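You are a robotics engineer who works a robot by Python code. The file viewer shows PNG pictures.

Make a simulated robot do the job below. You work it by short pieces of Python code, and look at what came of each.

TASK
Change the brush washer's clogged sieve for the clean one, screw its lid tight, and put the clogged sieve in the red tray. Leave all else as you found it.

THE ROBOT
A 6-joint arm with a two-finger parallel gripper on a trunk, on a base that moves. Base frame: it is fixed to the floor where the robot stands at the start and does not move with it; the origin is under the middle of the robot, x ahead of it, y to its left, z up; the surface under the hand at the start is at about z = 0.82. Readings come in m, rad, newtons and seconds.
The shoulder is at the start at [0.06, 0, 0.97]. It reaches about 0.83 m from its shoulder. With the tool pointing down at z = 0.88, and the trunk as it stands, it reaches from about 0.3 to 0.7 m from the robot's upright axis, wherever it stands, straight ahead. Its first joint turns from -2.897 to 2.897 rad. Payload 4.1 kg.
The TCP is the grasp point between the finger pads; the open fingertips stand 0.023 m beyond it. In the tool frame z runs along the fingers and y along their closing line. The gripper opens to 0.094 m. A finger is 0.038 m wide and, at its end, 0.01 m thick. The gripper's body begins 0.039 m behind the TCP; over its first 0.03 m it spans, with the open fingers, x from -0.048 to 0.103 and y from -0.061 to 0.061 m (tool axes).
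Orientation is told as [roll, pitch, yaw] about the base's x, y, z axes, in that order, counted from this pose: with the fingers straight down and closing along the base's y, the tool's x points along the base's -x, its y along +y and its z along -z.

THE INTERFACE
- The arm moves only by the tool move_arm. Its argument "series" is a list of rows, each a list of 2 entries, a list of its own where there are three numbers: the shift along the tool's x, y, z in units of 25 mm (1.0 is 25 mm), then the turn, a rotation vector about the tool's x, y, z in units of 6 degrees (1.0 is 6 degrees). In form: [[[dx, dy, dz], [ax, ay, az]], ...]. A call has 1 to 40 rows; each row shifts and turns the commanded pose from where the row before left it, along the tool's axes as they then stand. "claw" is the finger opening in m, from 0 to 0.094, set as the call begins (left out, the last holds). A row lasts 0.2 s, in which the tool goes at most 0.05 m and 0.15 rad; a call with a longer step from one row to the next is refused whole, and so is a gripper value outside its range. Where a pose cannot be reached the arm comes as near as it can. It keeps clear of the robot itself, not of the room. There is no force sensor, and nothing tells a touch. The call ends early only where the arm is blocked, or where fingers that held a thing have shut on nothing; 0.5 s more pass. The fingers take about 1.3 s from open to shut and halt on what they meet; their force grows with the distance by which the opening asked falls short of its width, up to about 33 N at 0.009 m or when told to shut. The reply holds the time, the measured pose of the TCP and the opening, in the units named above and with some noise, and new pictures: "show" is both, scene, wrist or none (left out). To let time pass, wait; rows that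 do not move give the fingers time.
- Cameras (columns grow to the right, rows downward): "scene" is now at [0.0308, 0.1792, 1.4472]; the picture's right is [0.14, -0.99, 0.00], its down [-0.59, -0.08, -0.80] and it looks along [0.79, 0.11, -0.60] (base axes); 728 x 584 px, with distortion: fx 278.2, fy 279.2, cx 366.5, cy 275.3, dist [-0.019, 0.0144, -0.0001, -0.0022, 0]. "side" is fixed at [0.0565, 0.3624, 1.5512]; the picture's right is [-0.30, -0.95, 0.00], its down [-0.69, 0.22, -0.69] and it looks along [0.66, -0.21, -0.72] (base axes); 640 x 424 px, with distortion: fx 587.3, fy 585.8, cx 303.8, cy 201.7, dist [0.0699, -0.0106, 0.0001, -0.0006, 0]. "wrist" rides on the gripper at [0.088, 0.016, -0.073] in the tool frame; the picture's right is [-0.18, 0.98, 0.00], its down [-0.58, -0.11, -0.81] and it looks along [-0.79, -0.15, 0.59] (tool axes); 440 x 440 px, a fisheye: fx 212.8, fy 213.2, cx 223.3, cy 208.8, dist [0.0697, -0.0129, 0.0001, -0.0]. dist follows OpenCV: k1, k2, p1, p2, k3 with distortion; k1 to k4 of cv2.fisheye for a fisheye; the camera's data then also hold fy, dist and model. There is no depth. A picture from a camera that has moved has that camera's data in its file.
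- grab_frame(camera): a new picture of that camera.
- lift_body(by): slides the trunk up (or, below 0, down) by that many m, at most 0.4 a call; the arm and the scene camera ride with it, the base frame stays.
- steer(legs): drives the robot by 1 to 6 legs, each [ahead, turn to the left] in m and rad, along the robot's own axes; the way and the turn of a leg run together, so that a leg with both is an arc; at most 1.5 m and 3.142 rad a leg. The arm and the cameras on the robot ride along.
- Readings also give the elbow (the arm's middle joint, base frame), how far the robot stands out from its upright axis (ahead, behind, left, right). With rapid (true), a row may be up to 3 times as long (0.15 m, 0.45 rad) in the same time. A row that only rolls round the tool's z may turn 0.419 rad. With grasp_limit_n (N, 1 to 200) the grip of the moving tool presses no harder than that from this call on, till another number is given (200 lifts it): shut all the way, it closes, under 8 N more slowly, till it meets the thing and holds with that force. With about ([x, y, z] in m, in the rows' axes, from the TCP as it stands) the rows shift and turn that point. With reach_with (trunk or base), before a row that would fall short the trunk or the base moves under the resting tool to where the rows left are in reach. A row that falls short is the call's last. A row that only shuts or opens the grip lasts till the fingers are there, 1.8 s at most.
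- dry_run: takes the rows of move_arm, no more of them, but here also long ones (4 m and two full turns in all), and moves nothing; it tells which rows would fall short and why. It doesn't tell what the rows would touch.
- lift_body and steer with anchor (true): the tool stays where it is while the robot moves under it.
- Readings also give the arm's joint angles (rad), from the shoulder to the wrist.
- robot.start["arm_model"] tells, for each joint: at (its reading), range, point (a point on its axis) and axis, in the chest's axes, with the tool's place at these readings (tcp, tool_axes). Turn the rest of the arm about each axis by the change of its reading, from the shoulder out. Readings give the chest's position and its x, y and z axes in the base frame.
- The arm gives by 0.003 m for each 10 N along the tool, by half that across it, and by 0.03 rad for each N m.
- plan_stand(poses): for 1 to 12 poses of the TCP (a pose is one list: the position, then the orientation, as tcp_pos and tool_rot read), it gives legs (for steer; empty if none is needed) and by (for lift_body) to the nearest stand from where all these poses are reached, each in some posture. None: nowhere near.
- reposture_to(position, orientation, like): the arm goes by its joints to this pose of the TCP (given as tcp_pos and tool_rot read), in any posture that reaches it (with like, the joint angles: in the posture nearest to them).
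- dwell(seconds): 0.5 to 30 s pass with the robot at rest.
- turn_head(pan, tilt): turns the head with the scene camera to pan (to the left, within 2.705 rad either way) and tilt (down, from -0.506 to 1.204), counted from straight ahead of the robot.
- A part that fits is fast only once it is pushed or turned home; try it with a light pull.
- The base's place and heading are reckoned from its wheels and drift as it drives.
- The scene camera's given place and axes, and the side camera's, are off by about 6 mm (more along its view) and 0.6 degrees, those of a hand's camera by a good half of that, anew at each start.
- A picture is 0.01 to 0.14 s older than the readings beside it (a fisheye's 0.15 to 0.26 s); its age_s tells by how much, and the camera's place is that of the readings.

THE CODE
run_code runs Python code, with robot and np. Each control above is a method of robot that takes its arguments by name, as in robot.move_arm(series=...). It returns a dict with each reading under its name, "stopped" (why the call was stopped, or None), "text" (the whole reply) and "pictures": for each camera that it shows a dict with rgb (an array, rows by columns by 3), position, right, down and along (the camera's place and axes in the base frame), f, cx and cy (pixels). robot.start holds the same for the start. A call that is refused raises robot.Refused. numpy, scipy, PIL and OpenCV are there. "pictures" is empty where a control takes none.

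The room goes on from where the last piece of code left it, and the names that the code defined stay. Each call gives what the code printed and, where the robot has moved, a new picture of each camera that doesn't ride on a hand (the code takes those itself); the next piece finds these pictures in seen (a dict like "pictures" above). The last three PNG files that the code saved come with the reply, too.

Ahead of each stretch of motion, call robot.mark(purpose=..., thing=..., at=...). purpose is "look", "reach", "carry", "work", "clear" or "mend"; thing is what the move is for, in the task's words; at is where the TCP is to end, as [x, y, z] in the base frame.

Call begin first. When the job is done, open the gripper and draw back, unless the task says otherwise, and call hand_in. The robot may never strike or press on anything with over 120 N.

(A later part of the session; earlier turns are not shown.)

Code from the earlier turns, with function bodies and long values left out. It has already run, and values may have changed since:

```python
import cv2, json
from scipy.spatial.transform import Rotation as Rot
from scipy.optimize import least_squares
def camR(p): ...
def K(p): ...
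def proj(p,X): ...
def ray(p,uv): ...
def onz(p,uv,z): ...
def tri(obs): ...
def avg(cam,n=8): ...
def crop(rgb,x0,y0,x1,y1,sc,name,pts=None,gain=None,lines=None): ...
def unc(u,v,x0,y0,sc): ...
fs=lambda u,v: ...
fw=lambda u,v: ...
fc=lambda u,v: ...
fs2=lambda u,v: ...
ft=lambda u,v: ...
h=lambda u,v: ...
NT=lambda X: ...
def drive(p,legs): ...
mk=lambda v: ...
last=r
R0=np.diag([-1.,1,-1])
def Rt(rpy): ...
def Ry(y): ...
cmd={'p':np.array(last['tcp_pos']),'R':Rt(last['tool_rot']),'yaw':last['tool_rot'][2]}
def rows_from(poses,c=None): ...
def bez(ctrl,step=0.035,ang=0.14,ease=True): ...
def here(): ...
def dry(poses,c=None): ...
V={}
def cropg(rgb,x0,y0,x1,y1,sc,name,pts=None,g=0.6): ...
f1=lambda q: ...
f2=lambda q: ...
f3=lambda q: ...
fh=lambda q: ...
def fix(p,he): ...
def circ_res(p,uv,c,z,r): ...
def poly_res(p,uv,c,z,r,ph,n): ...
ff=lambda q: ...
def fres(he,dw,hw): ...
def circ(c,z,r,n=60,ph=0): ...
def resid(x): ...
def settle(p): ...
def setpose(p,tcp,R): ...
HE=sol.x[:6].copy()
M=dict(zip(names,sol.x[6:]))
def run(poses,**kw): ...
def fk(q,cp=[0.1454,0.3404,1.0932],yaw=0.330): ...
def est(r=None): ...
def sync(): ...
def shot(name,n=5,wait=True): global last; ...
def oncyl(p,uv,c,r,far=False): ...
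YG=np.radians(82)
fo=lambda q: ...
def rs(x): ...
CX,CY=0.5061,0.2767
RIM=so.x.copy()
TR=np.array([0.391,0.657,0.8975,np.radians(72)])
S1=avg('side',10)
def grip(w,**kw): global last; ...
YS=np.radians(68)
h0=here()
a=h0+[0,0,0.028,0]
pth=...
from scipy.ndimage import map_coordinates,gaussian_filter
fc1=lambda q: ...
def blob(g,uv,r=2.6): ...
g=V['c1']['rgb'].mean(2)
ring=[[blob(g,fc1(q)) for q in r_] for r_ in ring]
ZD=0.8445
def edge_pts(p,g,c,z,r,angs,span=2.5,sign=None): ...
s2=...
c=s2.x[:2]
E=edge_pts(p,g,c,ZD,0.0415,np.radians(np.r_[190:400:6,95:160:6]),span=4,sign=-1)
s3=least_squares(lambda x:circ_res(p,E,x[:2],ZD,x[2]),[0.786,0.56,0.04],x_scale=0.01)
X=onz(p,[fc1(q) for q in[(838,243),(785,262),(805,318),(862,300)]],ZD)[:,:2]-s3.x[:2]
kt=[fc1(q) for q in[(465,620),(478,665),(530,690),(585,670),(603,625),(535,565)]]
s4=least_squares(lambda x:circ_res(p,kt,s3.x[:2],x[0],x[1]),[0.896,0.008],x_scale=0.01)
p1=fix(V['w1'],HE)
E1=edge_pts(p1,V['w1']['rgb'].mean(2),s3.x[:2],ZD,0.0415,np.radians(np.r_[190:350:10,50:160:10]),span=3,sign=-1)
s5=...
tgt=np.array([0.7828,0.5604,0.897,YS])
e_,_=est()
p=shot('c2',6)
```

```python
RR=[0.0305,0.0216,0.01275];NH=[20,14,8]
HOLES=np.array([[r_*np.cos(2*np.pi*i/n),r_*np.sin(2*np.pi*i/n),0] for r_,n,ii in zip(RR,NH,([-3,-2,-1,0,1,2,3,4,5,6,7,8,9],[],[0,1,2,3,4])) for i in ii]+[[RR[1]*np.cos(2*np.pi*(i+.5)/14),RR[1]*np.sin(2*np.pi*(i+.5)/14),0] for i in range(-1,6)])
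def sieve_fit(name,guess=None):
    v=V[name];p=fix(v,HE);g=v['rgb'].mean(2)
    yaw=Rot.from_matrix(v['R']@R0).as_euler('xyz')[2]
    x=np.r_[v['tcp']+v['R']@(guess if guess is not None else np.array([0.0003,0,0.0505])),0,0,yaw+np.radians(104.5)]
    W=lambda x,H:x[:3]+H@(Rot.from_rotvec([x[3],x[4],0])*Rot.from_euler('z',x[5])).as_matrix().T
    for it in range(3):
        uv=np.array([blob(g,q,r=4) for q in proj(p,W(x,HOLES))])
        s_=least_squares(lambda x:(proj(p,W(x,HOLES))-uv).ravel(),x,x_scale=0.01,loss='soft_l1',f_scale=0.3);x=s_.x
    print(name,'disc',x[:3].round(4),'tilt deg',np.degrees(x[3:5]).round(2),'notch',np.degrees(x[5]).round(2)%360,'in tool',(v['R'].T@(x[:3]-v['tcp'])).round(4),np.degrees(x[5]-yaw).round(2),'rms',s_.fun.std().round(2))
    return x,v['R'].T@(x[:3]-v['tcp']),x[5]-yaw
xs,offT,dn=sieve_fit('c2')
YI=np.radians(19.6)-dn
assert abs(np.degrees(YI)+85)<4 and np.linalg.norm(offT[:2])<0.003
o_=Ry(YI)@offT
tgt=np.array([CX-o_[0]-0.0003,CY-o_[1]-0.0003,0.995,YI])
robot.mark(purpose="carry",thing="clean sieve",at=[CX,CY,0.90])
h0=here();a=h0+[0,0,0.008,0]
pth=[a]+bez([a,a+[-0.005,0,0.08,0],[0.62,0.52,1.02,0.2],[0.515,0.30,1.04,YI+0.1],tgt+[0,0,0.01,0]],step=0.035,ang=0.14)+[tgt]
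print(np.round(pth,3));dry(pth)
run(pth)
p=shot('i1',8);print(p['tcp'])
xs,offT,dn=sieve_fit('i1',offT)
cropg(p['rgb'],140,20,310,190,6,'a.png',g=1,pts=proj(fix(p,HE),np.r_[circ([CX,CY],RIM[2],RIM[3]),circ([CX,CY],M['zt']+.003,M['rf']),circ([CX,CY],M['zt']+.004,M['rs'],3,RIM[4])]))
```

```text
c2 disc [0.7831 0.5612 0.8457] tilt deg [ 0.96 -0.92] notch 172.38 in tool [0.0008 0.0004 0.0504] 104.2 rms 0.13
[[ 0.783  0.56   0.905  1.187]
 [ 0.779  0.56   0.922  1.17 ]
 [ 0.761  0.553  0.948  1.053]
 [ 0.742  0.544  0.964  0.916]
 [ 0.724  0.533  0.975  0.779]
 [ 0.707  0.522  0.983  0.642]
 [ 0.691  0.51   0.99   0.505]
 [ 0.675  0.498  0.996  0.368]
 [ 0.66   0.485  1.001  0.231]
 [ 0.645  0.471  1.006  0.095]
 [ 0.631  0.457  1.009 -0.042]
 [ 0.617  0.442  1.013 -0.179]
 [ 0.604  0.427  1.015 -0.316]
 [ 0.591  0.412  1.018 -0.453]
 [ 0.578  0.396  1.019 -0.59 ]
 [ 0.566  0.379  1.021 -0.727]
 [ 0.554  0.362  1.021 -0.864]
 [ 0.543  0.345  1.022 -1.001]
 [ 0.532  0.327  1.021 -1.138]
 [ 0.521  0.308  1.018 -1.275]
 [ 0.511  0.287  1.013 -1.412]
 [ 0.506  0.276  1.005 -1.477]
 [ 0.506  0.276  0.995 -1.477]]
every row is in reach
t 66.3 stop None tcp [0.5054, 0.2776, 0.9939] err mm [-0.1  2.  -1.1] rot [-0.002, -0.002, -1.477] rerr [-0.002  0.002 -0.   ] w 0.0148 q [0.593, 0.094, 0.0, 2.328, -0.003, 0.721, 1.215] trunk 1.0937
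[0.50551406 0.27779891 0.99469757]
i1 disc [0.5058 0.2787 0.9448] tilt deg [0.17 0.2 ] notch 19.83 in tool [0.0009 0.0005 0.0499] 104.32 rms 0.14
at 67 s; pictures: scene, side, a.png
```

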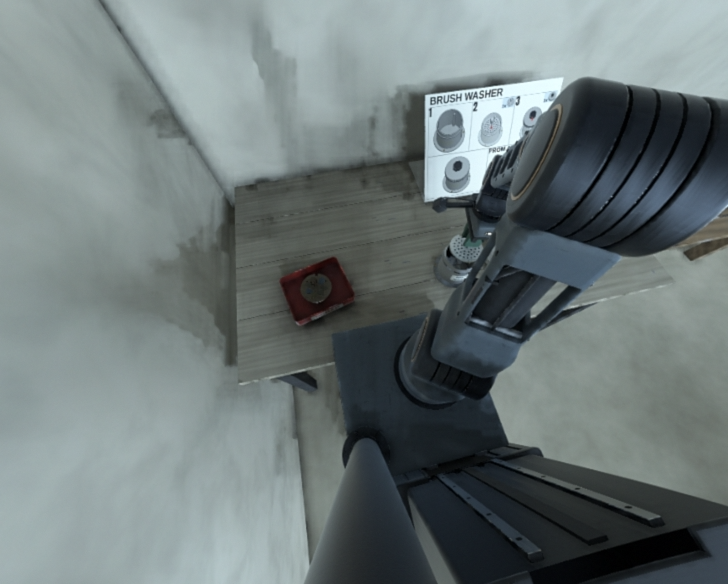

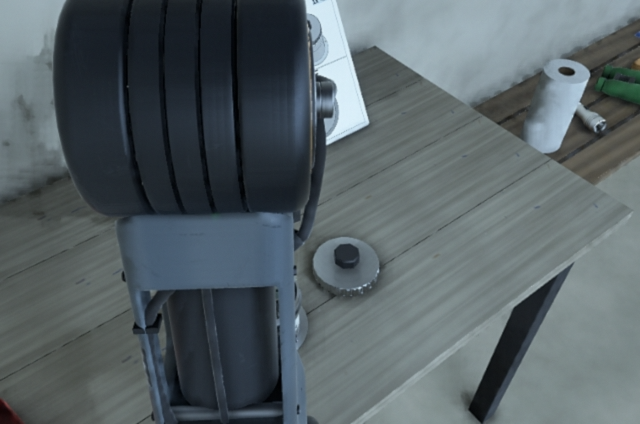

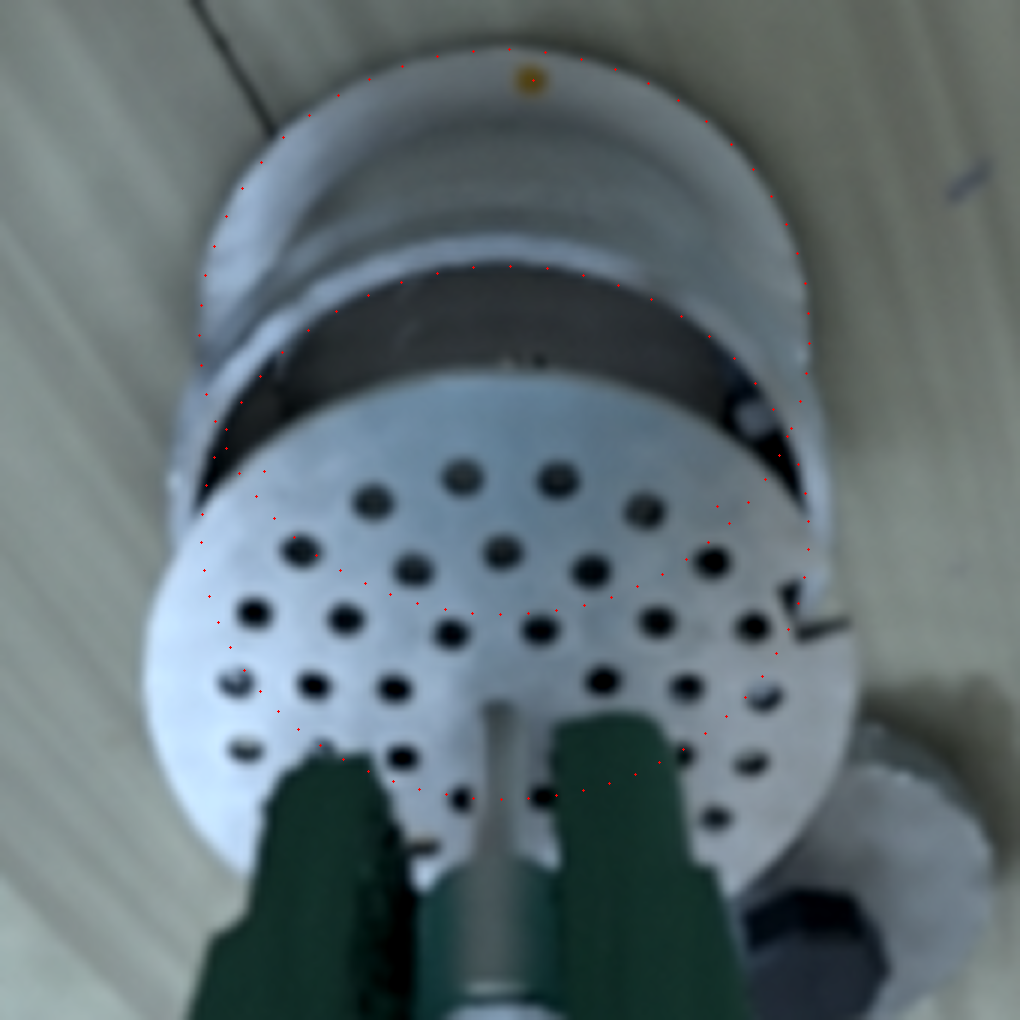

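```python
X,e=tri([(fix(V['o1'],HE),fo((266,724))),(fix(V['i1'],HE),f3((752,417)))]);print('rib top',X,e,np.degrees(np.arctan2(X[1]-CY,X[0]-CX)),np.hypot(X[1]-CY,X[0]-CX))
def can_fit(name,half=75):
    v=V[name];p=fix(v,HE);g=v['rgb'].mean(2);yaw=Rot.from_matrix(v['R']@R0).as_euler('xyz')[2]
    E=edge_pts(p,g,[CX,CY],RIM[2],RIM[3],yaw+np.pi-0.18+np.radians(np.arange(-half,half+1,5)),span=2.5,sign=1)
    s_=least_squares(lambda x:circ_res(p,E,x,RIM[2],RIM[3]),[CX,CY],x_scale=0.01,loss='soft_l1',f_scale=0.3);print(name,'can',s_.x.round(4),s_.fun.std().round(2),len(E));return s_.x
can_fit('i1')
h0=here();tgt=h0+[0.0002,-0.0014,-0.034,0]
run(bez([h0,tgt+[0,0,0.02,0],tgt],step=0.010))
p=shot('i2',8);print(p['tcp'])
xs,offT,dn=sieve_fit('i2',offT)
cropg(p['rgb'],140,50,310,200,7,'a.png',g=1,pts=proj(fix(p,HE),np.r_[circ([CX,CY],RIM[2],RIM[3]),circ([CX,CY],RIM[2],0.0455),circ([CX,CY],M['zt']+.003,M['rf']),circ([CX,CY],M['zt']+.004,M['rs'],3,RIM[4])]))
can_fit('i2',45)
```

```text
rib top [0.54362349 0.28970544 0.88809535] [np.float64(0.0009221073447370969), np.float64(0.0009221073447370072)] 19.11603705578167 0.039713391710585584
i1 can [0.5056 0.2774] 0.22 31
t 68.3 stop None tcp [0.5057, 0.275, 0.9604] err mm [-0.   0.8 -0.6] rot [-0.002, -0.002, -1.475] rerr [-0.002  0.002  0.002] w 0.0148 q [0.602, 0.185, 0.0, 2.347, -0.003, 0.611, 1.206] trunk 1.0937
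[0.50640905 0.27430048 0.96155869]
i2 disc [0.5067 0.2751 0.9114] tilt deg [0.08 0.21] notch 19.67 in tool [0.0009 0.0004 0.0501] 104.2 rms 0.08
i2 can [0.5066 0.2767] 0.08 19
at 69 s; pictures: scene, side, a.png
```

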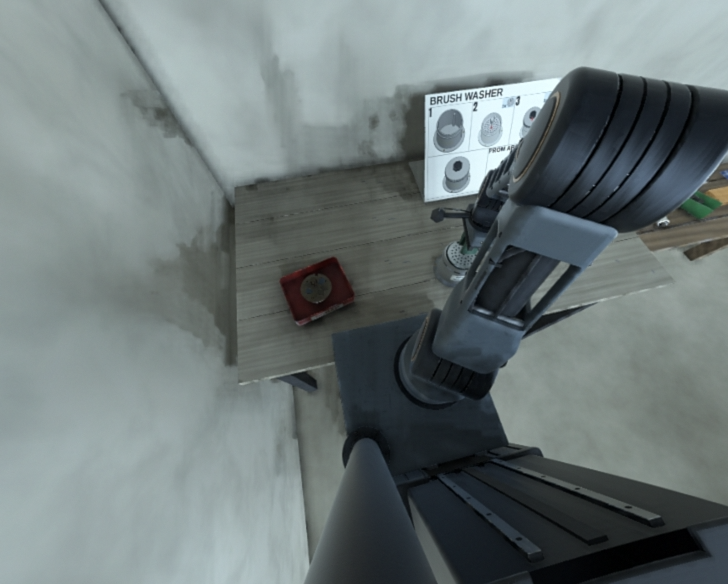

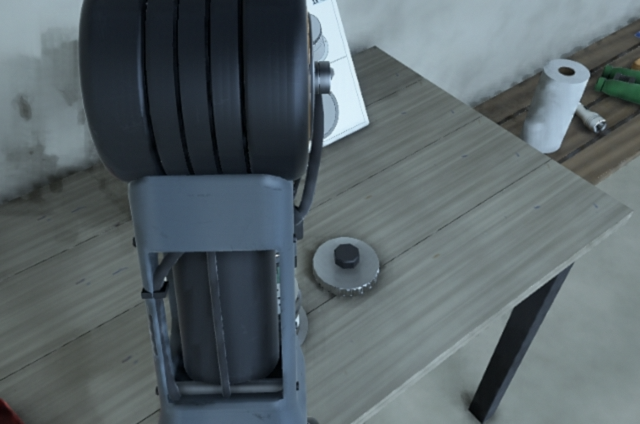

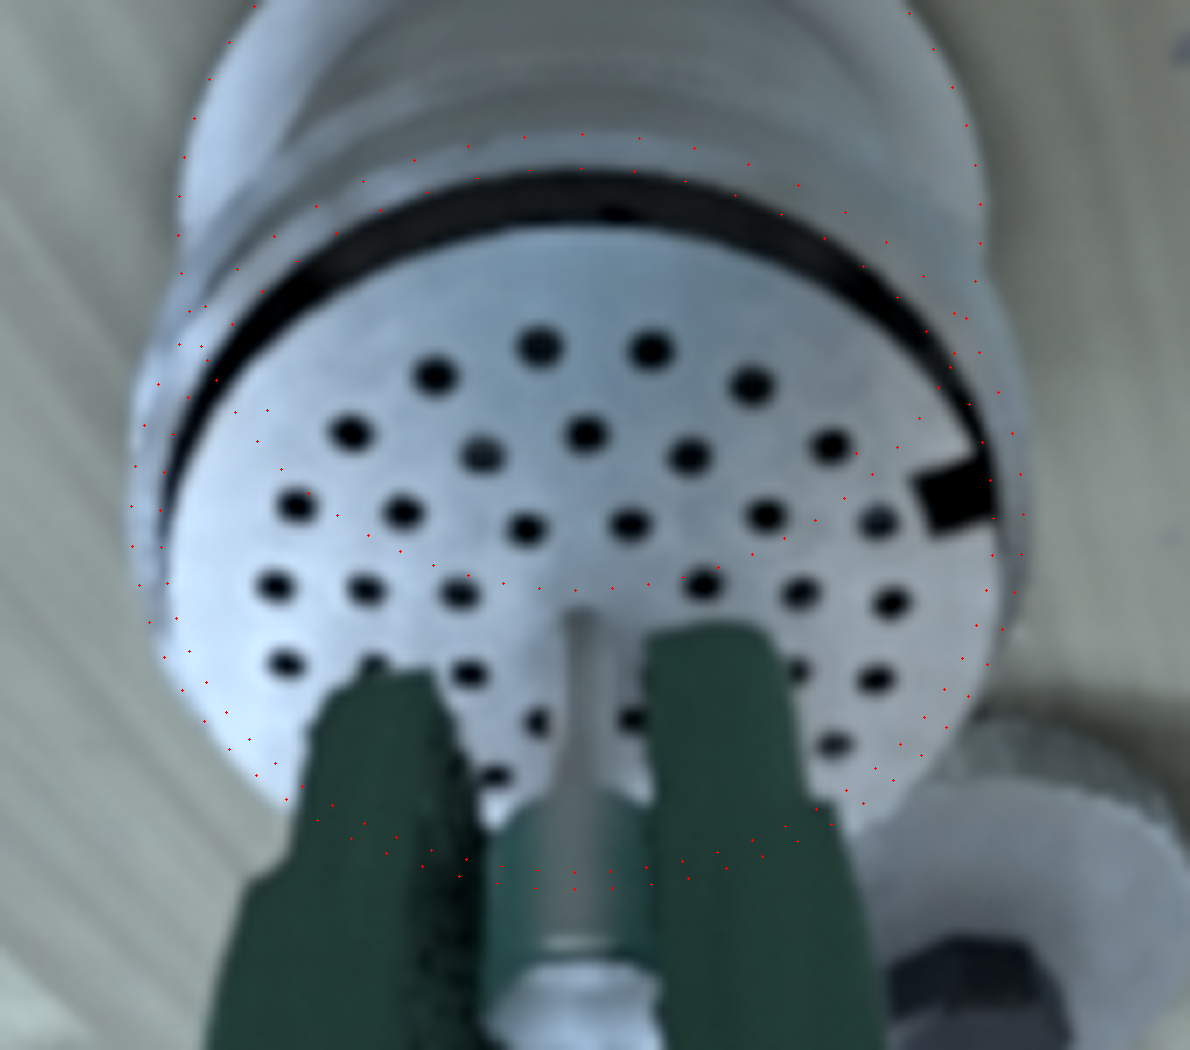

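```python
h0=here();d=np.array([0.0,0.0013,0,0])
run([h0+d+[0,0,-z,0] for z in (0.001,0.002,0.0035,0.0055,0.008,0.010)])
p=shot('i3',8);print(p['tcp'])
xs,offT,dn=sieve_fit('i3',offT)
cropg(p['rgb'],140,50,310,200,7,'a.png',g=1,pts=proj(fix(p,HE),np.r_[circ([CX,CY],RIM[2],RIM[3]),circ([CX,CY],RIM[2],0.0455),circ([CX,CY],M['zt']+.003,M['rf']),circ([CX,CY],M['zt']+.004,M['rs'],3,RIM[4])]))
```

```text
t 70.2 stop None tcp [0.5054, 0.2793, 0.9548] err mm [-0.3  3.8  3.8] rot [0.002, 0.0, -1.472] rerr [ 0.    -0.002  0.005] w 0.0152 q [0.595, 0.201, 0.0, 2.356, 0.002, 0.585, 1.21] trunk 1.0931
[0.50592675 0.27844113 0.95424668]
i3 disc [0.5069 0.276  0.9052] tilt deg [-6.31 -0.78] notch 19.7 in tool [-0.0025  0.0008  0.049 ] 104.14 rms 0.71
at 71 s; pictures: scene, side, a.png
```

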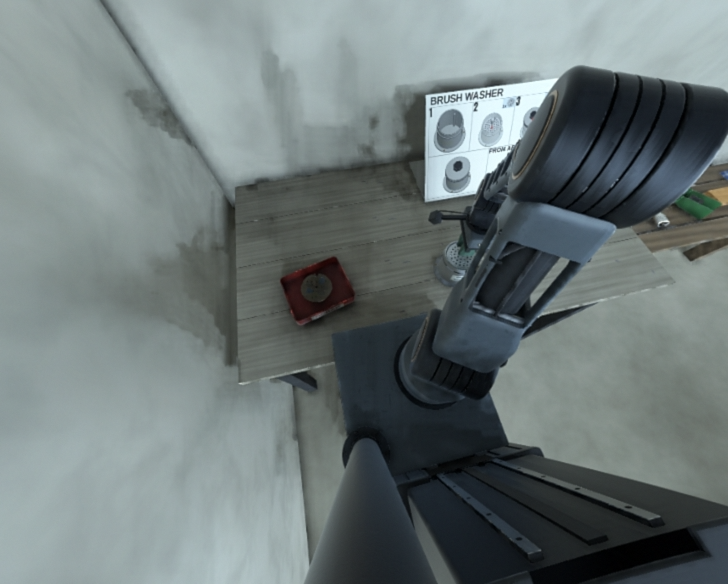

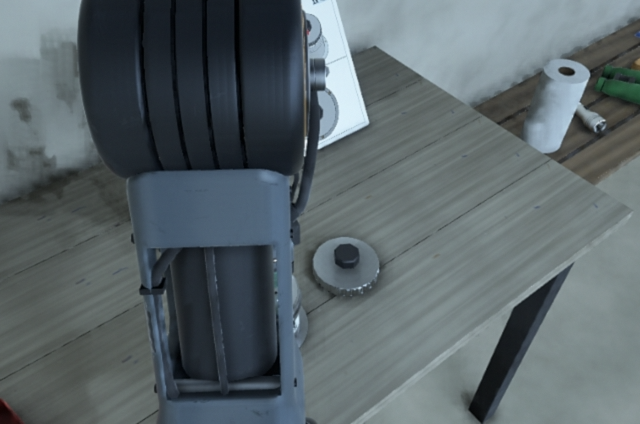

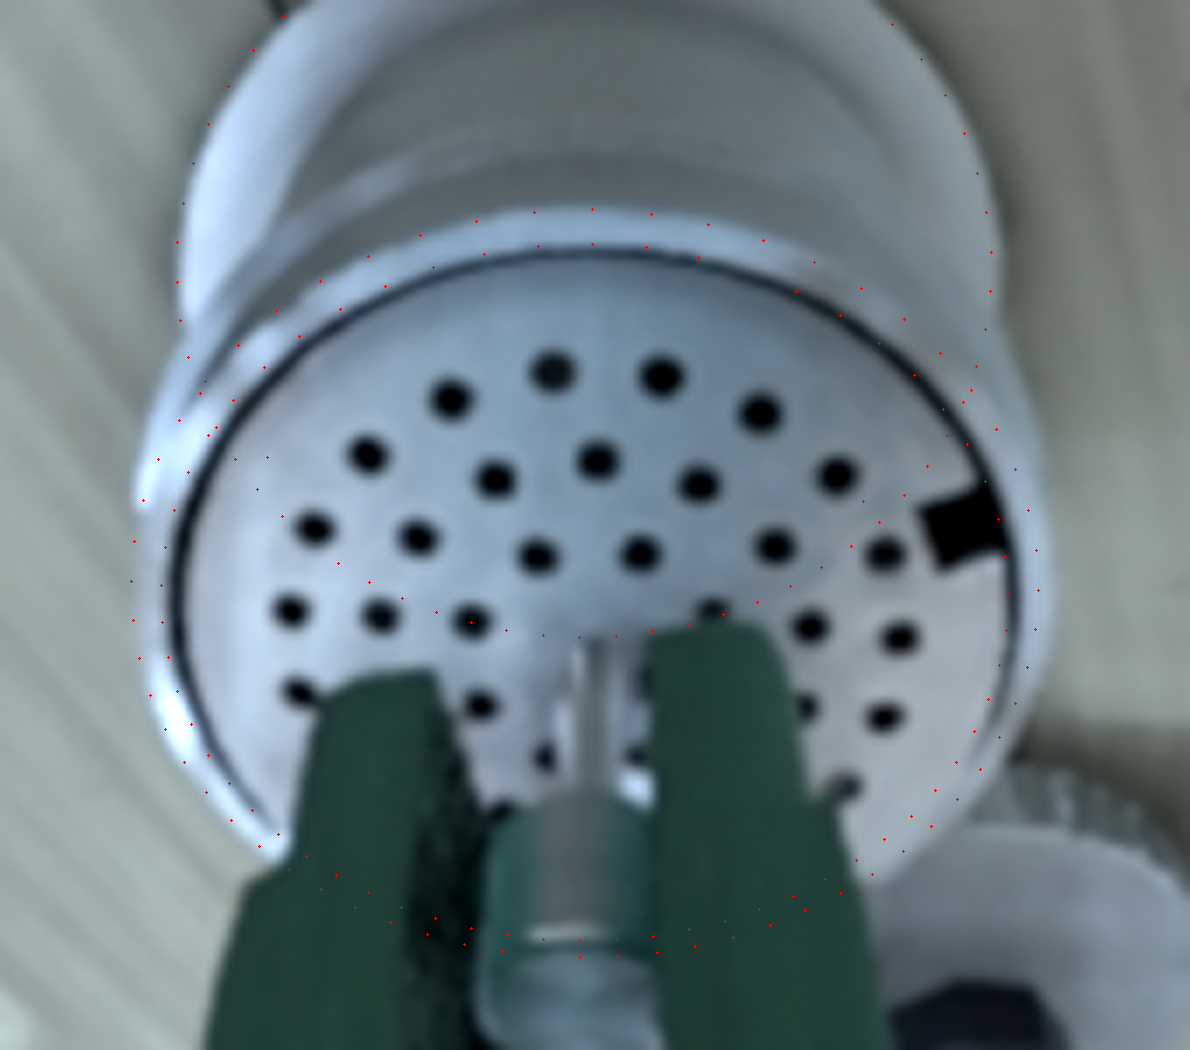

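```python
HALL=HOLES.copy()
fmask=np.zeros((440,440),np.uint8)
for poly in ([(305,790),(312,710),(380,668),(440,665),(485,830),(485,1050),(205,1050)],[(645,630),(730,615),(780,640),(805,790),(865,1050),(655,1050)],[(570,635),(622,635),(660,820),(660,1050),(485,1050),(485,820)]):
    cv2.fillPoly(fmask,[np.round([unc(*q,140,50,7) for q in poly]).astype(np.int32)],1)
fmask=cv2.dilate(fmask,np.ones((9,9),np.uint8))
Wd=lambda x,H:x[:3]+H@(Rot.from_rotvec([x[3],x[4],0])*Rot.from_euler('z',x[5])).as_matrix().T
def sieve_fit(name,guess,tilt=(0,0)):
    v=V[name];p=fix(v,HE);g=v['rgb'].mean(2)
    yaw=Rot.from_matrix(v['R']@R0).as_euler('xyz')[2]
    x=np.r_[v['tcp']+v['R']@guess,tilt,yaw+np.radians(104.3)]
    for it in range(4):
        q=proj(p,Wd(x,HALL));ok=fmask[np.round(q[:,1]).astype(int),np.round(q[:,0]).astype(int)]==0
        if x[2]<RIM[2]: ok&=np.linalg.norm(onz(p,q,RIM[2])[:,:2]-[CX,CY],axis=1)<RIM[3]-0.0035
        uv=np.array([blob(g,u,r=4) for u in q[ok]])
        s_=least_squares(lambda x:(proj(p,Wd(x,HALL[ok]))-uv).ravel(),x,x_scale=0.01,loss='soft_l1',f_scale=0.3);x=s_.x
    print(name,'tcp',v['tcp'].round(4),'disc',x[:3].round(4),'tilt deg',np.degrees(x[3:5]).round(2),'notch',np.degrees(x[5]).round(2)%360,'in tool',(v['R'].T@(x[:3]-v['tcp'])).round(4),np.degrees(x[5]-yaw).round(2),'rms',s_.fun.std().round(2),ok.sum())
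    return x,v['R'].T@(x[:3]-v['tcp']),x[5]-yaw
xs,offT,dn=sieve_fit('i3',offT,xs[3:5])
v=V['i3'];p=fix(v,HE);g=(v['rgb'].mean(2)/255)**2.2
A=YI+np.pi-0.18+np.radians(np.arange(-115,101,5))
E=edge_pts(p,g,[CX+0.0004,CY],RIM[2],RIM[3]+0.0003,A,span=1.8,sign=1)
s_=least_squares(lambda x:circ_res(p,E,x[:2],RIM[2],x[2]),[CX,CY,RIM[3]],x_scale=0.01,loss='soft_l1',f_scale=0.3);print('rim',s_.x,s_.fun.std(),len(E))
v2=V['i1'];p2=fix(v2,HE);x2,_,_=sieve_fit('i1',np.array([0.0009,0.0005,0.05]));E2=edge_pts(p2,(v2['rgb'].mean(2)/255)**2.2,x2[:2],x2[2],0.0415,YI+np.pi-0.18+np.radians(np.r_[-50:50:5,75:125:5]),sign=-1)
s2=least_squares(lambda x:circ_res(p2,E2,x2[:2],x2[2],x[0]),[0.0415],x_scale=0.01,loss='soft_l1',f_scale=0.3);print('disc r',s2.x,s2.fun.round(1))
cropg(v['rgb'],140,70,310,220,7,'a.png',g=1,pts=proj(p,np.r_[Wd(xs,circ([0,0],0,0.0413)),Wd(xs,circ([0,0],0.0515,0.0075,16))]))
```

```text
i3 tcp [0.5059 0.2784 0.9542] disc [0.507  0.2761 0.9051] tilt deg [-5.21 -1.03] notch 19.79 in tool [-0.0024  0.0008  0.0491] 104.23 rms 0.05 20
rim [0.50693789 0.27598797 0.04319464] 0.4247900195732743 41
i1 tcp [0.5055 0.2778 0.9947] disc [0.5058 0.2787 0.9449] tilt deg [-0.04 -0.03] notch 19.94 in tool [0.0009 0.0005 0.0498] 104.44 rms 0.13 22
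disc r [0.04129747] [ 1.  -0.  -0.2 -0.4 -0.6 -0.9 -0.8 -0.6 -0.9 -0.1  0.4  0.1  0.1 -0.
 -0.  -0.1 -0.2 -0.   0.5  0.1  0.2  0.1  0.4  0.1  0.3  0.2  0.4  0.2
  0.2  0.2]
at 71 s; pictures: a.png
```

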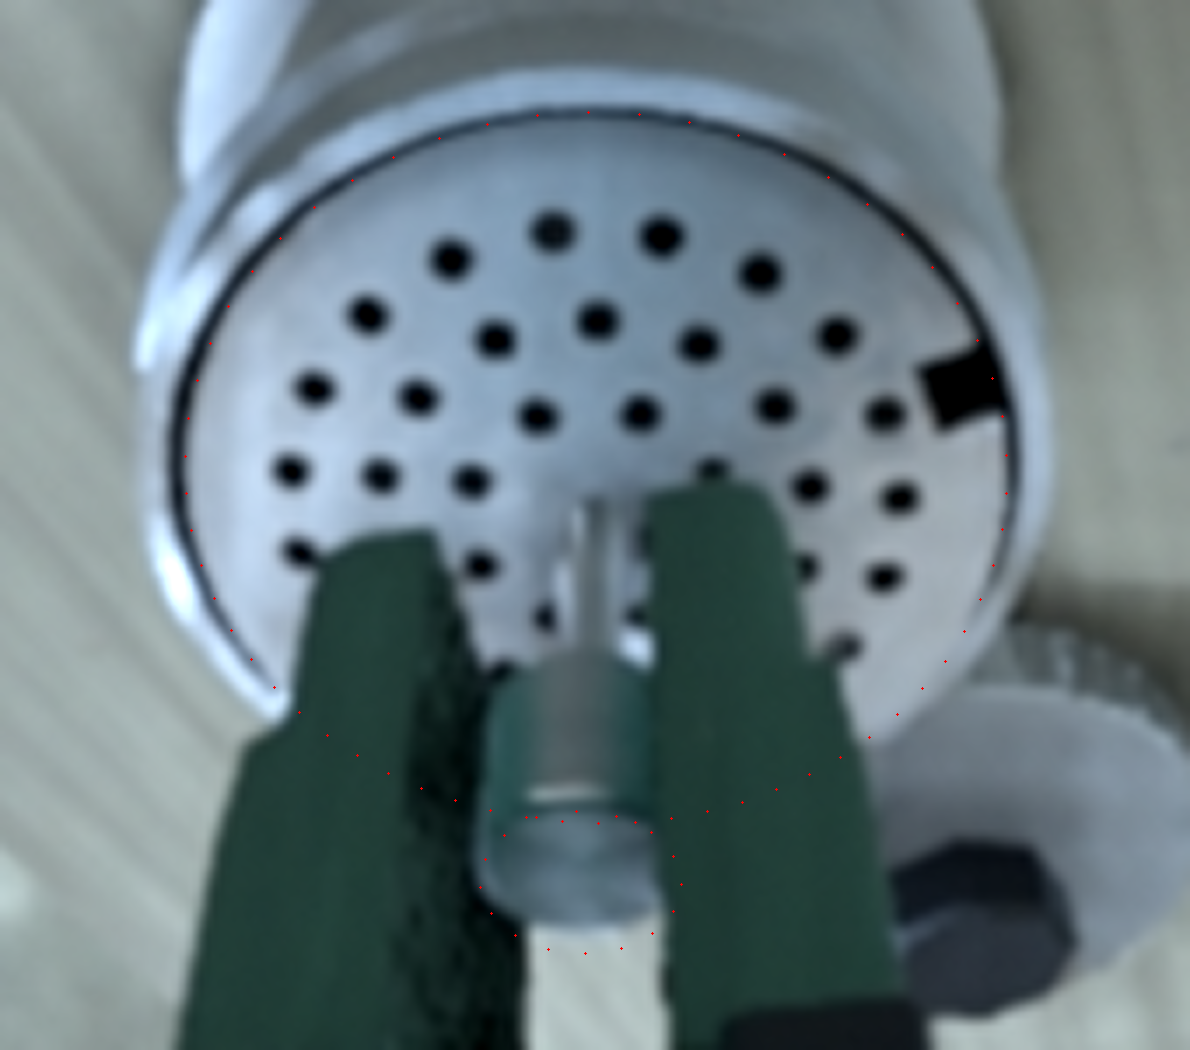

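```python
robot.mark(purpose="mend",thing="clean sieve",at=[CX,CY+0.002,0.957])
h0=here()
run([h0+[0,0.001,0.003,0],h0+[0,0.0025,0.005,0],h0+[0,0.003,0.0055,0]])
p=shot('i4',8)
xs,offT,dn=sieve_fit('i4',np.array([-0.001,0.0007,0.0495]),(-0.05,0));print(here())
def rim_fit(name,lo=-60,hi=60):
    v=V[name];p=fix(v,HE);g=(v['rgb'].mean(2)/255)**2.2
    E=edge_pts(p,g,[CX+0.0004,CY],RIM[2],0.0428,YI+np.pi-0.18+np.radians(np.arange(lo,hi+1,5)),span=2.2,sign=1)
    s_=least_squares(lambda x:circ_res(p,E,x[:2],RIM[2],0.0428),[CX,CY],x_scale=0.01,loss='soft_l1',f_scale=0.3);print(name,'rim',s_.x.round(4),s_.fun.std().round(2),len(E));return s_.x
for k in('i1','i2','i3','i4'): cc=rim_fit(k)
cropg(p['rgb'],140,50,310,200,7,'a.png',g=1,pts=proj(fix(p,HE),np.r_[circ([CX,CY],RIM[2],RIM[3]),circ([CX,CY],RIM[2],0.0455),circ([CX,CY],M['zt']+.003,M['rf'])]))
```

```text
t 71.6 stop None tcp [0.5063, 0.2786, 0.9552] err mm [ 0.6  0.1 -1.3] rot [0.0, -0.002, -1.477] rerr [-0.002 -0.    -0.   ] w 0.0153 q [0.59, 0.195, 0.0, 2.356, -0.003, 0.592, 1.216] trunk 1.0931
i4 tcp [0.5057 0.2786 0.9555] disc [0.5063 0.2769 0.9063] tilt deg [-4.68 -0.48] notch 19.89 in tool [-0.0017  0.0006  0.0493] 104.42 rms 0.04 20
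[ 0.50571499  0.27848078  0.9565     -1.47654631]
i1 rim [0.5055 0.2773] 0.16 25
i2 rim [0.5065 0.2767] 0.17 25
i3 rim [0.5069 0.2764] 0.19 25
i4 rim [0.5064 0.2773] 0.13 25
at 72 s; pictures: scene, side, a.png
```

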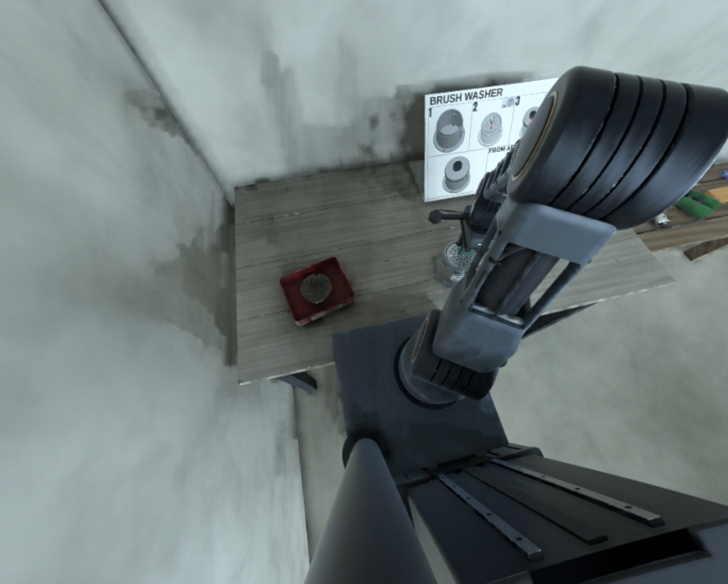

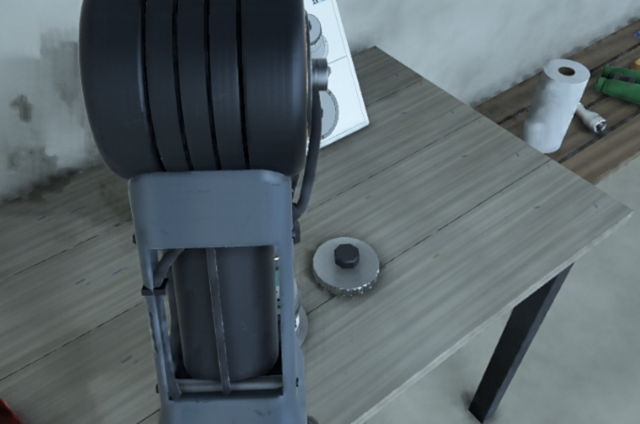

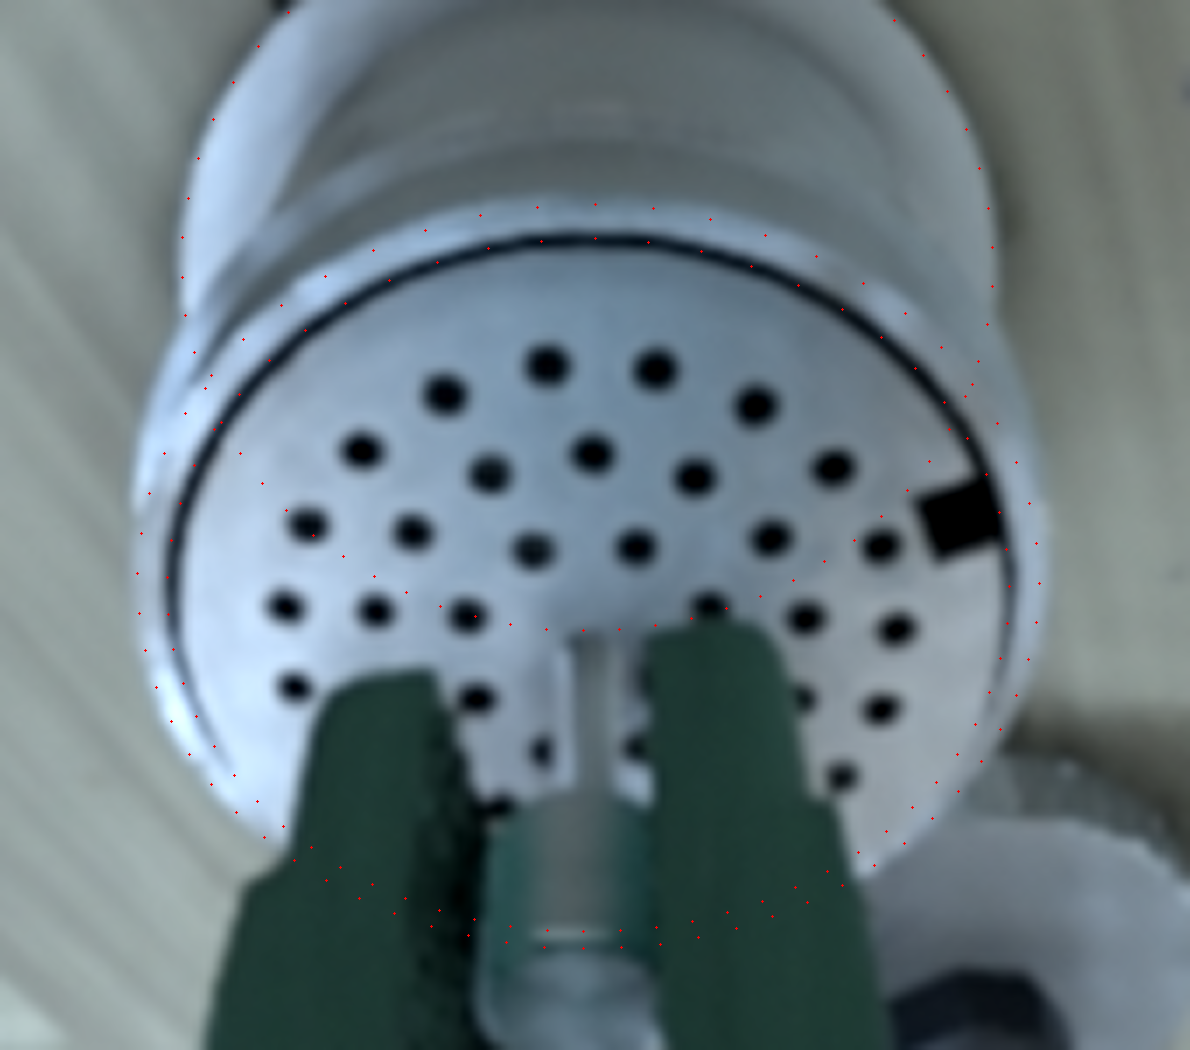

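```python
def discpose(D,th,off,thy=0,yaw=None):
    R=Rot.from_rotvec([np.radians(th),np.radians(thy),0]).as_matrix()@Ry(YI if yaw is None else yaw);e=Rot.from_matrix(R@R0).as_euler('xyz')
    return np.r_[np.array(D)-R@off,e[2],e[0],e[1]]
pth=[discpose([0.5063,y,z],th,offT) for y,z,th in [(0.2780,0.9065,0),(0.2787,0.9055,0),(0.2787,0.904,0),(0.2787,0.902,0.5),(0.2784,0.900,1.8),(0.2778,0.898,3.2),(0.2772,0.8965,4.5)]]
print(np.round(pth,4))
robot.mark(purpose="carry",thing="clean sieve",at=[CX,CY,0.90])
run(pth)
p=shot('i5',8)
xs,offT,dn=sieve_fit('i5',offT,(0,0));cc=rim_fit('i5',-100,90)
cropg(p['rgb'],140,50,310,200,7,'a.png',g=1)
```

```text
[[ 5.0560e-01  2.7960e-01  9.5580e-01 -1.4765e+00  0.0000e+00  0.0000e+00]
 [ 5.0560e-01  2.8030e-01  9.5480e-01 -1.4765e+00  0.0000e+00  0.0000e+00]
 [ 5.0560e-01  2.8030e-01  9.5330e-01 -1.4765e+00  0.0000e+00  0.0000e+00]
 [ 5.0560e-01  2.7990e-01  9.5130e-01 -1.4765e+00  8.0000e-04  8.7000e-03]
 [ 5.0560e-01  2.7850e-01  9.4930e-01 -1.4765e+00  3.0000e-03  3.1300e-02]
 [ 5.0560e-01  2.7670e-01  9.4730e-01 -1.4764e+00  5.3000e-03  5.5600e-02]
 [ 5.0560e-01  2.7490e-01  9.4570e-01 -1.4763e+00  7.4000e-03  7.8200e-02]]
t 73.8 stop None tcp [0.5057, 0.2755, 0.9468] err mm [0.1 0.6 1.1] rot [0.009, 0.074, -1.475] rerr [-0.004 -0.002  0.001] w 0.0153 q [0.642, 0.234, 0.0, 2.346, 0.133, 0.585, 1.051] trunk 1.0931
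i5 tcp [0.5055 0.2756 0.9465] disc [0.5063 0.2777 0.8973] tilt deg [-0.24 -0.64] notch 19.82 in tool [-0.0017  0.0005  0.0492] 104.34 rms 0.06 20
i5 rim [0.5058 0.2772] 0.43 39
at 74 s; pictures: scene, side, a.png
```

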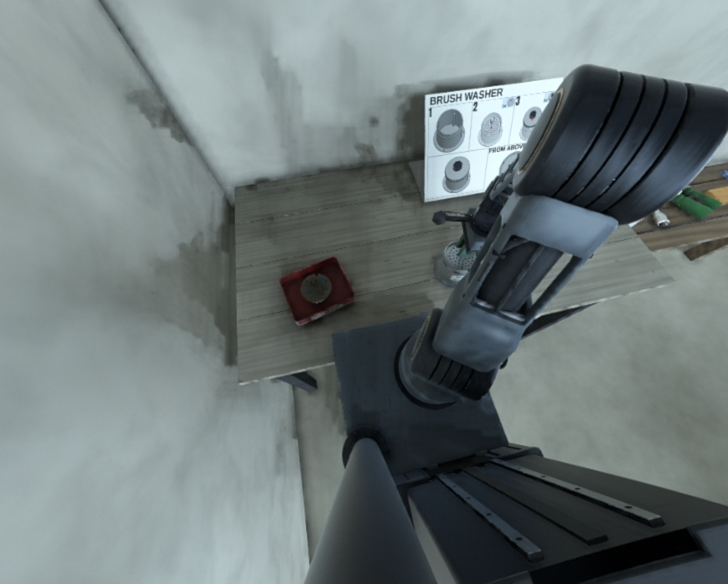

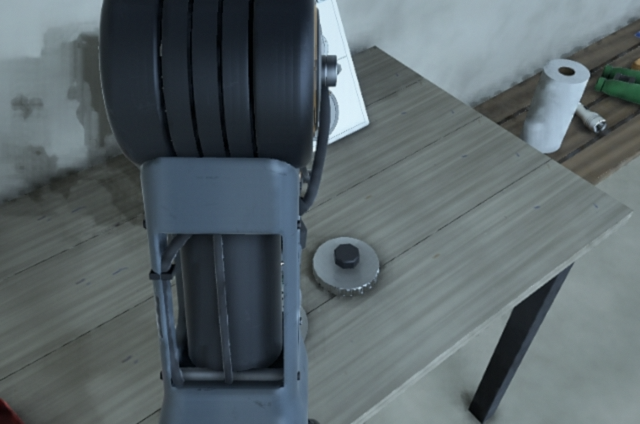

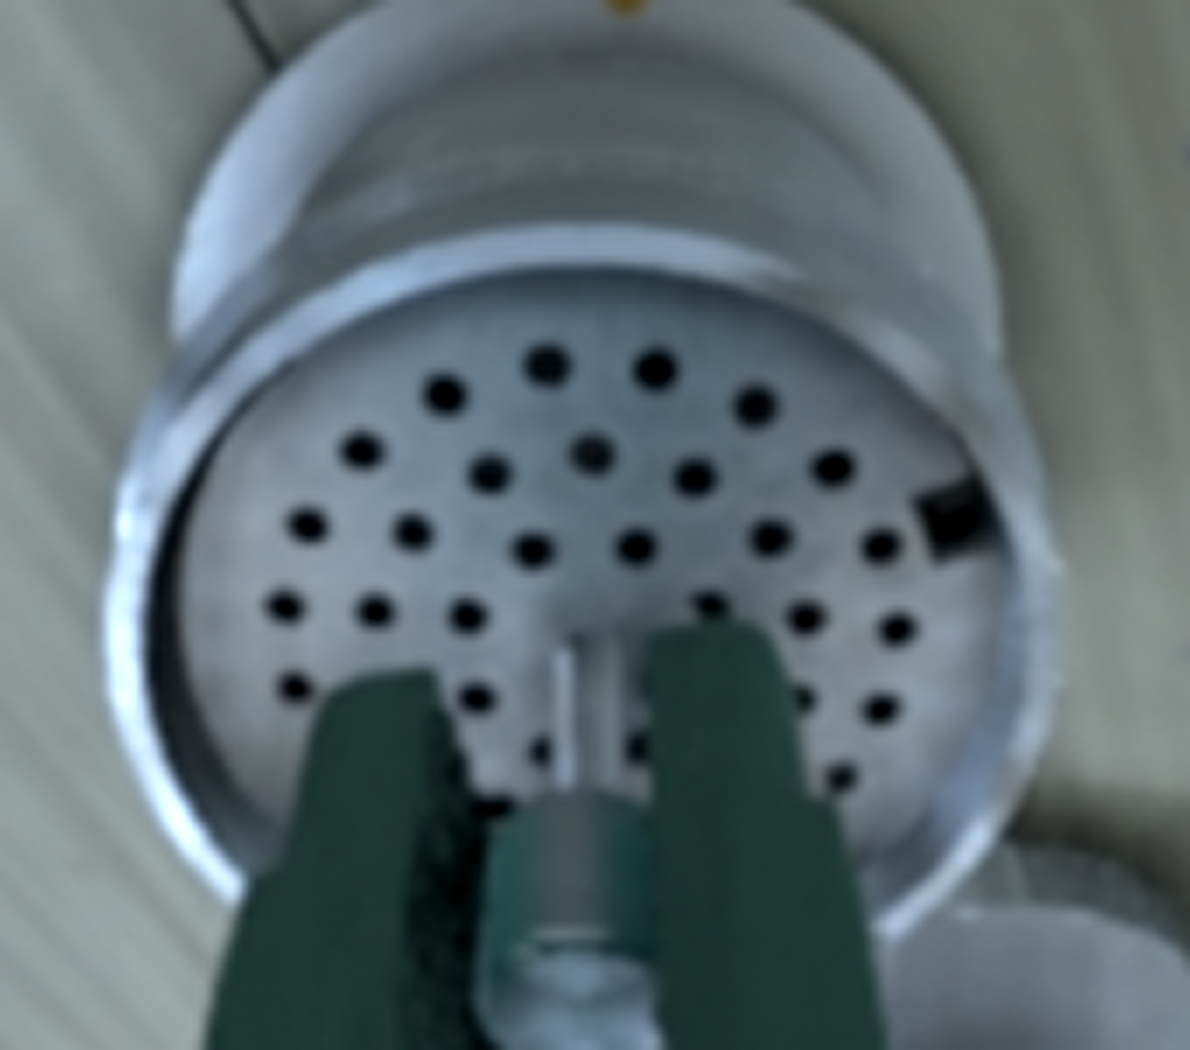

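```python
Y2=YI-np.radians(0.5)
run([discpose([0.5059,0.2769,z],4.6,offT,0.3,Y2) for z in (0.8945,0.892,0.8895,0.887,0.884)])
p=shot('i6',6,wait=False)
xs,o6,dn=sieve_fit('i6',offT,(0,0))
free=p['tcp'][2]-cmd['p'][2]<0.002 and np.linalg.norm(o6-offT)<0.0012
print('free',free)
if free:
    run([discpose([0.5059,0.2769,z],4.6,offT,0.3,Y2) for z in (0.880,0.873,0.866,0.859,0.854,0.8505,0.848)])
    p=shot('i7',6)
cropg(np.hstack([V['i6']['rgb'][40:240,125:325],p['rgb'][40:240,125:325]]),0,0,400,200,4,'a.png')
```

```text
t 75.6 stop None tcp [0.5055, 0.275, 0.9333] err mm [0.  0.4 0.1] rot [0.001, 0.083, -1.484] rerr [0.002 0.001 0.001] w 0.0153 q [0.644, 0.279, 0.0, 2.342, 0.147, 0.557, 1.045] trunk 1.0931
i6 tcp [0.5056 0.2753 0.933 ] disc [0.506  0.2779 0.884 ] tilt deg [-0.22 -0.01] notch 19.31 in tool [-0.0016  0.0006  0.0491] 104.37 rms 0.05 18
free True
t 77.1 stop None tcp [0.5048, 0.275, 0.9028] err mm [-0.7  0.4  5.6] rot [0.002, 0.081, -1.484] rerr [ 0.001 -0.     0.001] w 0.0153 q [0.646, 0.377, 0.0, 2.344, 0.175, 0.457, 1.011] trunk 1.0939
at 78 s; pictures: scene, side, a.png
```

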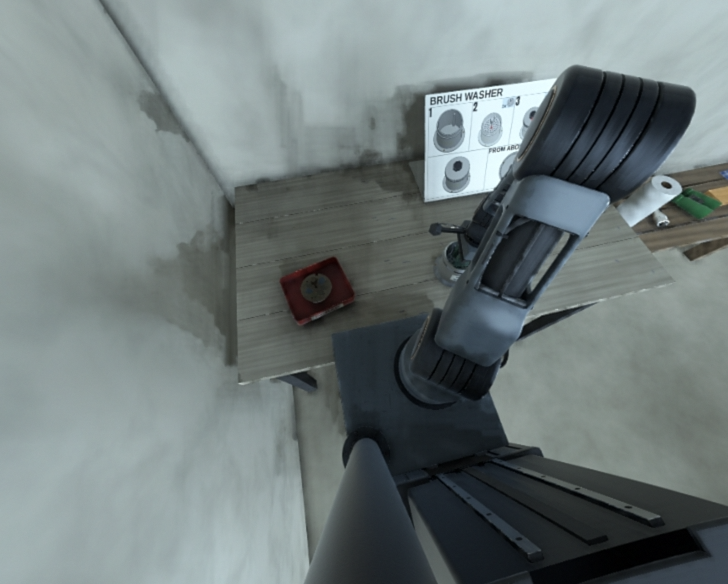

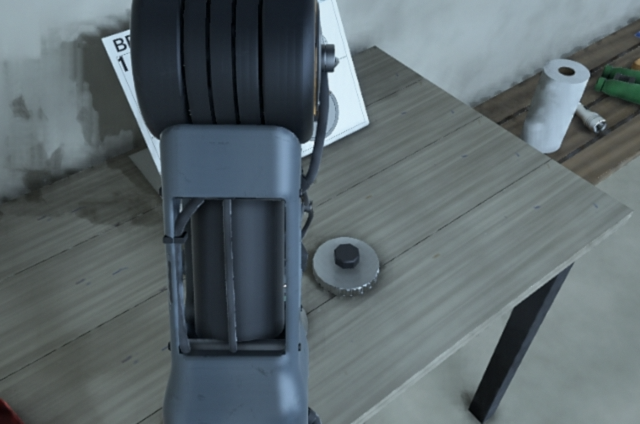

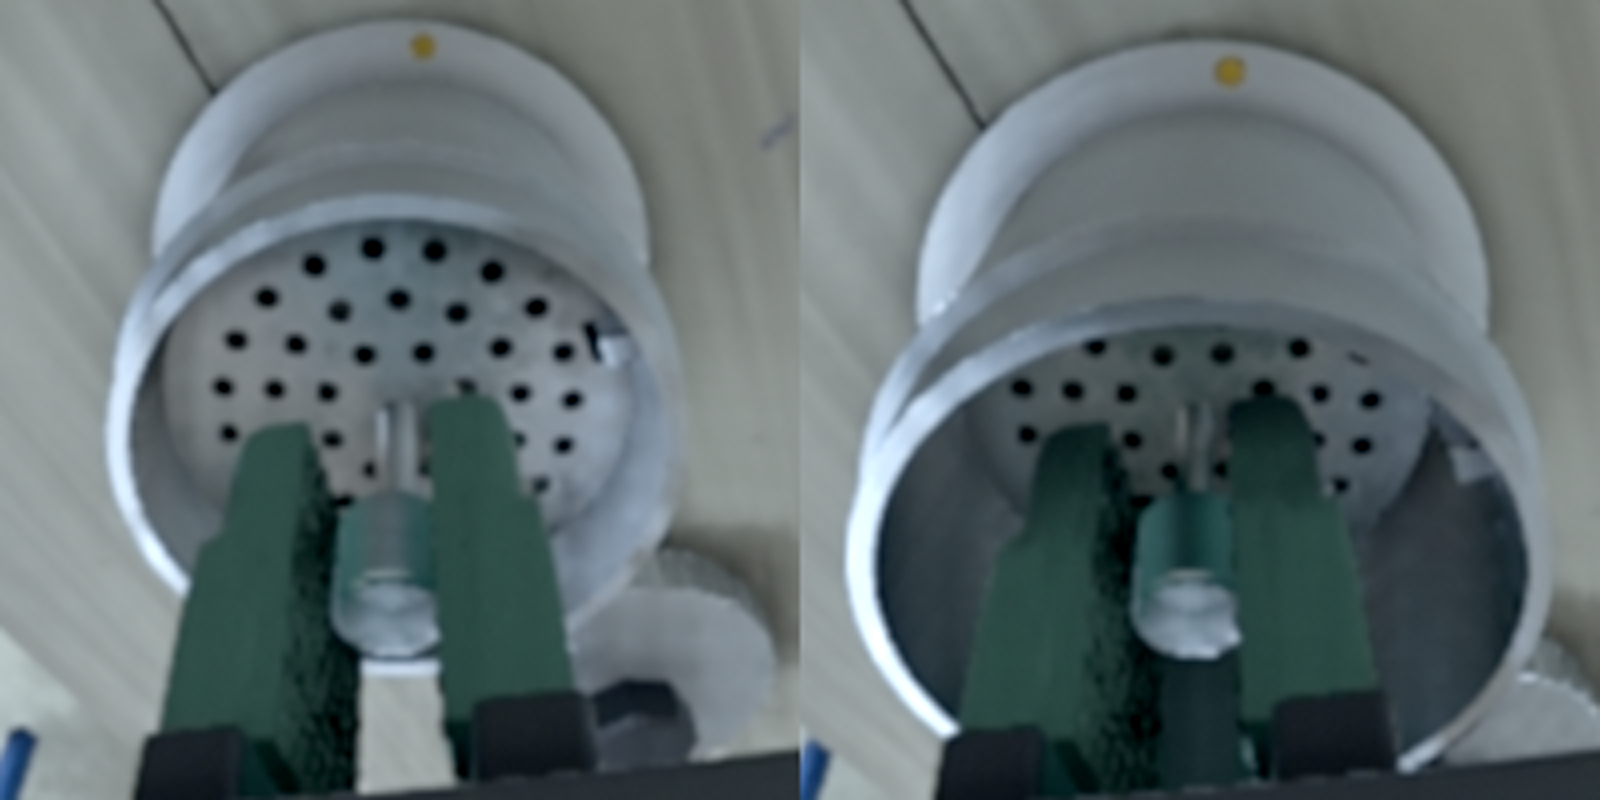

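```python
for k in ('o2','o3','i7'): print(k,V[k]['tcp'],fk(V[k]['q'])[0])
print(last['text'])
def refine(name,rims,fls,scrs):
    v=V[name];g=(v['rgb'].mean(2)/255)**2.2;yaw=Rot.from_matrix(v['R']@R0).as_euler('xyz')[2];p=fix(v,HE);c=[CX,CY]
    E=edge_pts(p,g,c,RIM[2],0.0428,yaw+np.pi-0.18+np.radians(rims),span=3,sign=1)
    F=edge_pts(p,(v['rgb'][...,2]/255)**2.2,c,M['zt']+.003,M['rf'],yaw+np.pi-0.18+np.radians(fls),span=3,sign=-1)
    yb=v['rgb'][...,2]-v['rgb'][...,0];SC=circ(c,M['zt']+.004,M['rs'],3,RIM[4])[scrs];su=np.array([blob(yb,u,r=5) for u in proj(p,SC)])
    def cam(x): return fix(setpose(dict(v),v['tcp']+x[:3],Rot.from_rotvec(x[3:]).as_matrix()@v['R']),HE)
    def rs(x):
        q=cam(x);return np.r_[circ_res(q,E,c,RIM[2],0.0428),circ_res(q,F,c,M['zt']+.003,M['rf']),2*(proj(q,SC)-su).ravel(),x[3:]/0.003*0.3]
    s_=least_squares(rs,np.zeros(6),x_scale=0.001,loss='soft_l1',f_scale=0.3);print(name,'tcp by vision',(v['tcp']+s_.x[:3]).round(4),s_.x[3:].round(4),s_.fun.std().round(2));return cam(s_.x)
q3=refine('o3',np.r_[-90:91:5],np.r_[-80:81:8],[0,1]);q7=refine('i7',np.r_[-90:91:5],np.r_[-80:81:8],[2]);q6=refine('i6',np.r_[-110:30:5],np.r_[-80:81:8],[2])
x7,o7,_=sieve_fit('i7',offT,(0,0))
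v=V['o4'];p=fix(v,HE);E=edge_pts(p,v['rgb'].mean(2),v['tcp'][:2],v['tcp'][2]-0.05,0.0415,YG+np.pi-0.18+np.radians(np.r_[-110:111:5]),span=3)
s_=least_squares(lambda x:circ_res(p,E,x[:2],x[2],0.0414),[CX,CY,0.95],x_scale=0.01,loss='soft_l1',f_scale=0.3);print('old disc in tool',v['R'].T@(s_.x-v['tcp']))
# can floor from side camera
f8=lambda q:unc(*q,210,250,8)
rimS=[f8(q) for q in[(440,130),(300,172),(215,260),(187,360),(230,470),(330,537),(430,553),(560,520),(660,430),(693,335),(655,215),(550,148)]]
s_=least_squares(lambda x:circ_res(S1,rimS,x[:2],x[2],0.0428),[CX,CY,0.904],x_scale=0.01);print(s_.x)
print('floor',oncyl(S1,[f8(q) for q in[(290,460),(380,405),(450,393),(520,395)]],s_.x[:2],0.0428,far=True)[:,2]-s_.x[2]+0.9043)
cropg(np.hstack([V['o3']['rgb'][40:240,125:325],V['i7']['rgb'][40:240,125:325]]),0,0,400,200,4,'a.png',g=0.5)
```

```text
o2 [0.50464864 0.27465183 0.90239406] [0.50439729 0.27490367 0.89898813]
o3 [0.5065468  0.27731289 0.90126035] [0.5062936  0.27742578 0.8979207 ]
i7 [0.5050673  0.27471207 0.90249122] [0.5050346  0.27452414 0.89868244]
t: 77.6
tcp_pos: [0.5048, 0.275, 0.9028]
tool_rot: [0.002, 0.081, -1.484]
gripper_width: 0.0153
joint angles: [0.648, 0.375, 0.0, 2.344, 0.176, 0.457, 1.009]
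elbow: [0.344, 0.3107, 1.3676]
trunk travel left (down, up): [-0.52, 0.07]
robot x, y, heading: [0.1494, 0.3416, 0.332]
stands out: [0.377, 0.263, 0.276, 0.268]
chest position: [0.1454, 0.3396, 1.0936]
chest axes: [[0.946, 0.3242, 0.0005], [-0.3242, 0.946, -0.0004], [-0.0006, 0.0002, 1.0]]
head pan, tilt: [-0.199, 1.1]
o3 tcp by vision [0.5071 0.2775 0.8999] [-0.0082  0.0016  0.0003] 0.3
i7 tcp by vision [0.5049 0.2747 0.9006] [0.0083 0.0006 0.0031] 0.23
i6 tcp by vision [0.5057 0.2752 0.9349] [ 0.0025 -0.0003  0.0025] 0.57
i7 tcp [0.5051 0.2747 0.9025] disc [0.5053 0.2771 0.8535] tilt deg [-0.31  0.07] notch 19.28 in tool [-0.0016  0.0003  0.049 ] 104.37 rms 0.09 6
old disc in tool [0.00151465 0.00043851 0.0496209 ]
[0.5125023  0.27404553 0.89044307]
floor [0.82463964 0.82481764 0.82386305 0.82434952]
at 78 s; pictures: a.png
```

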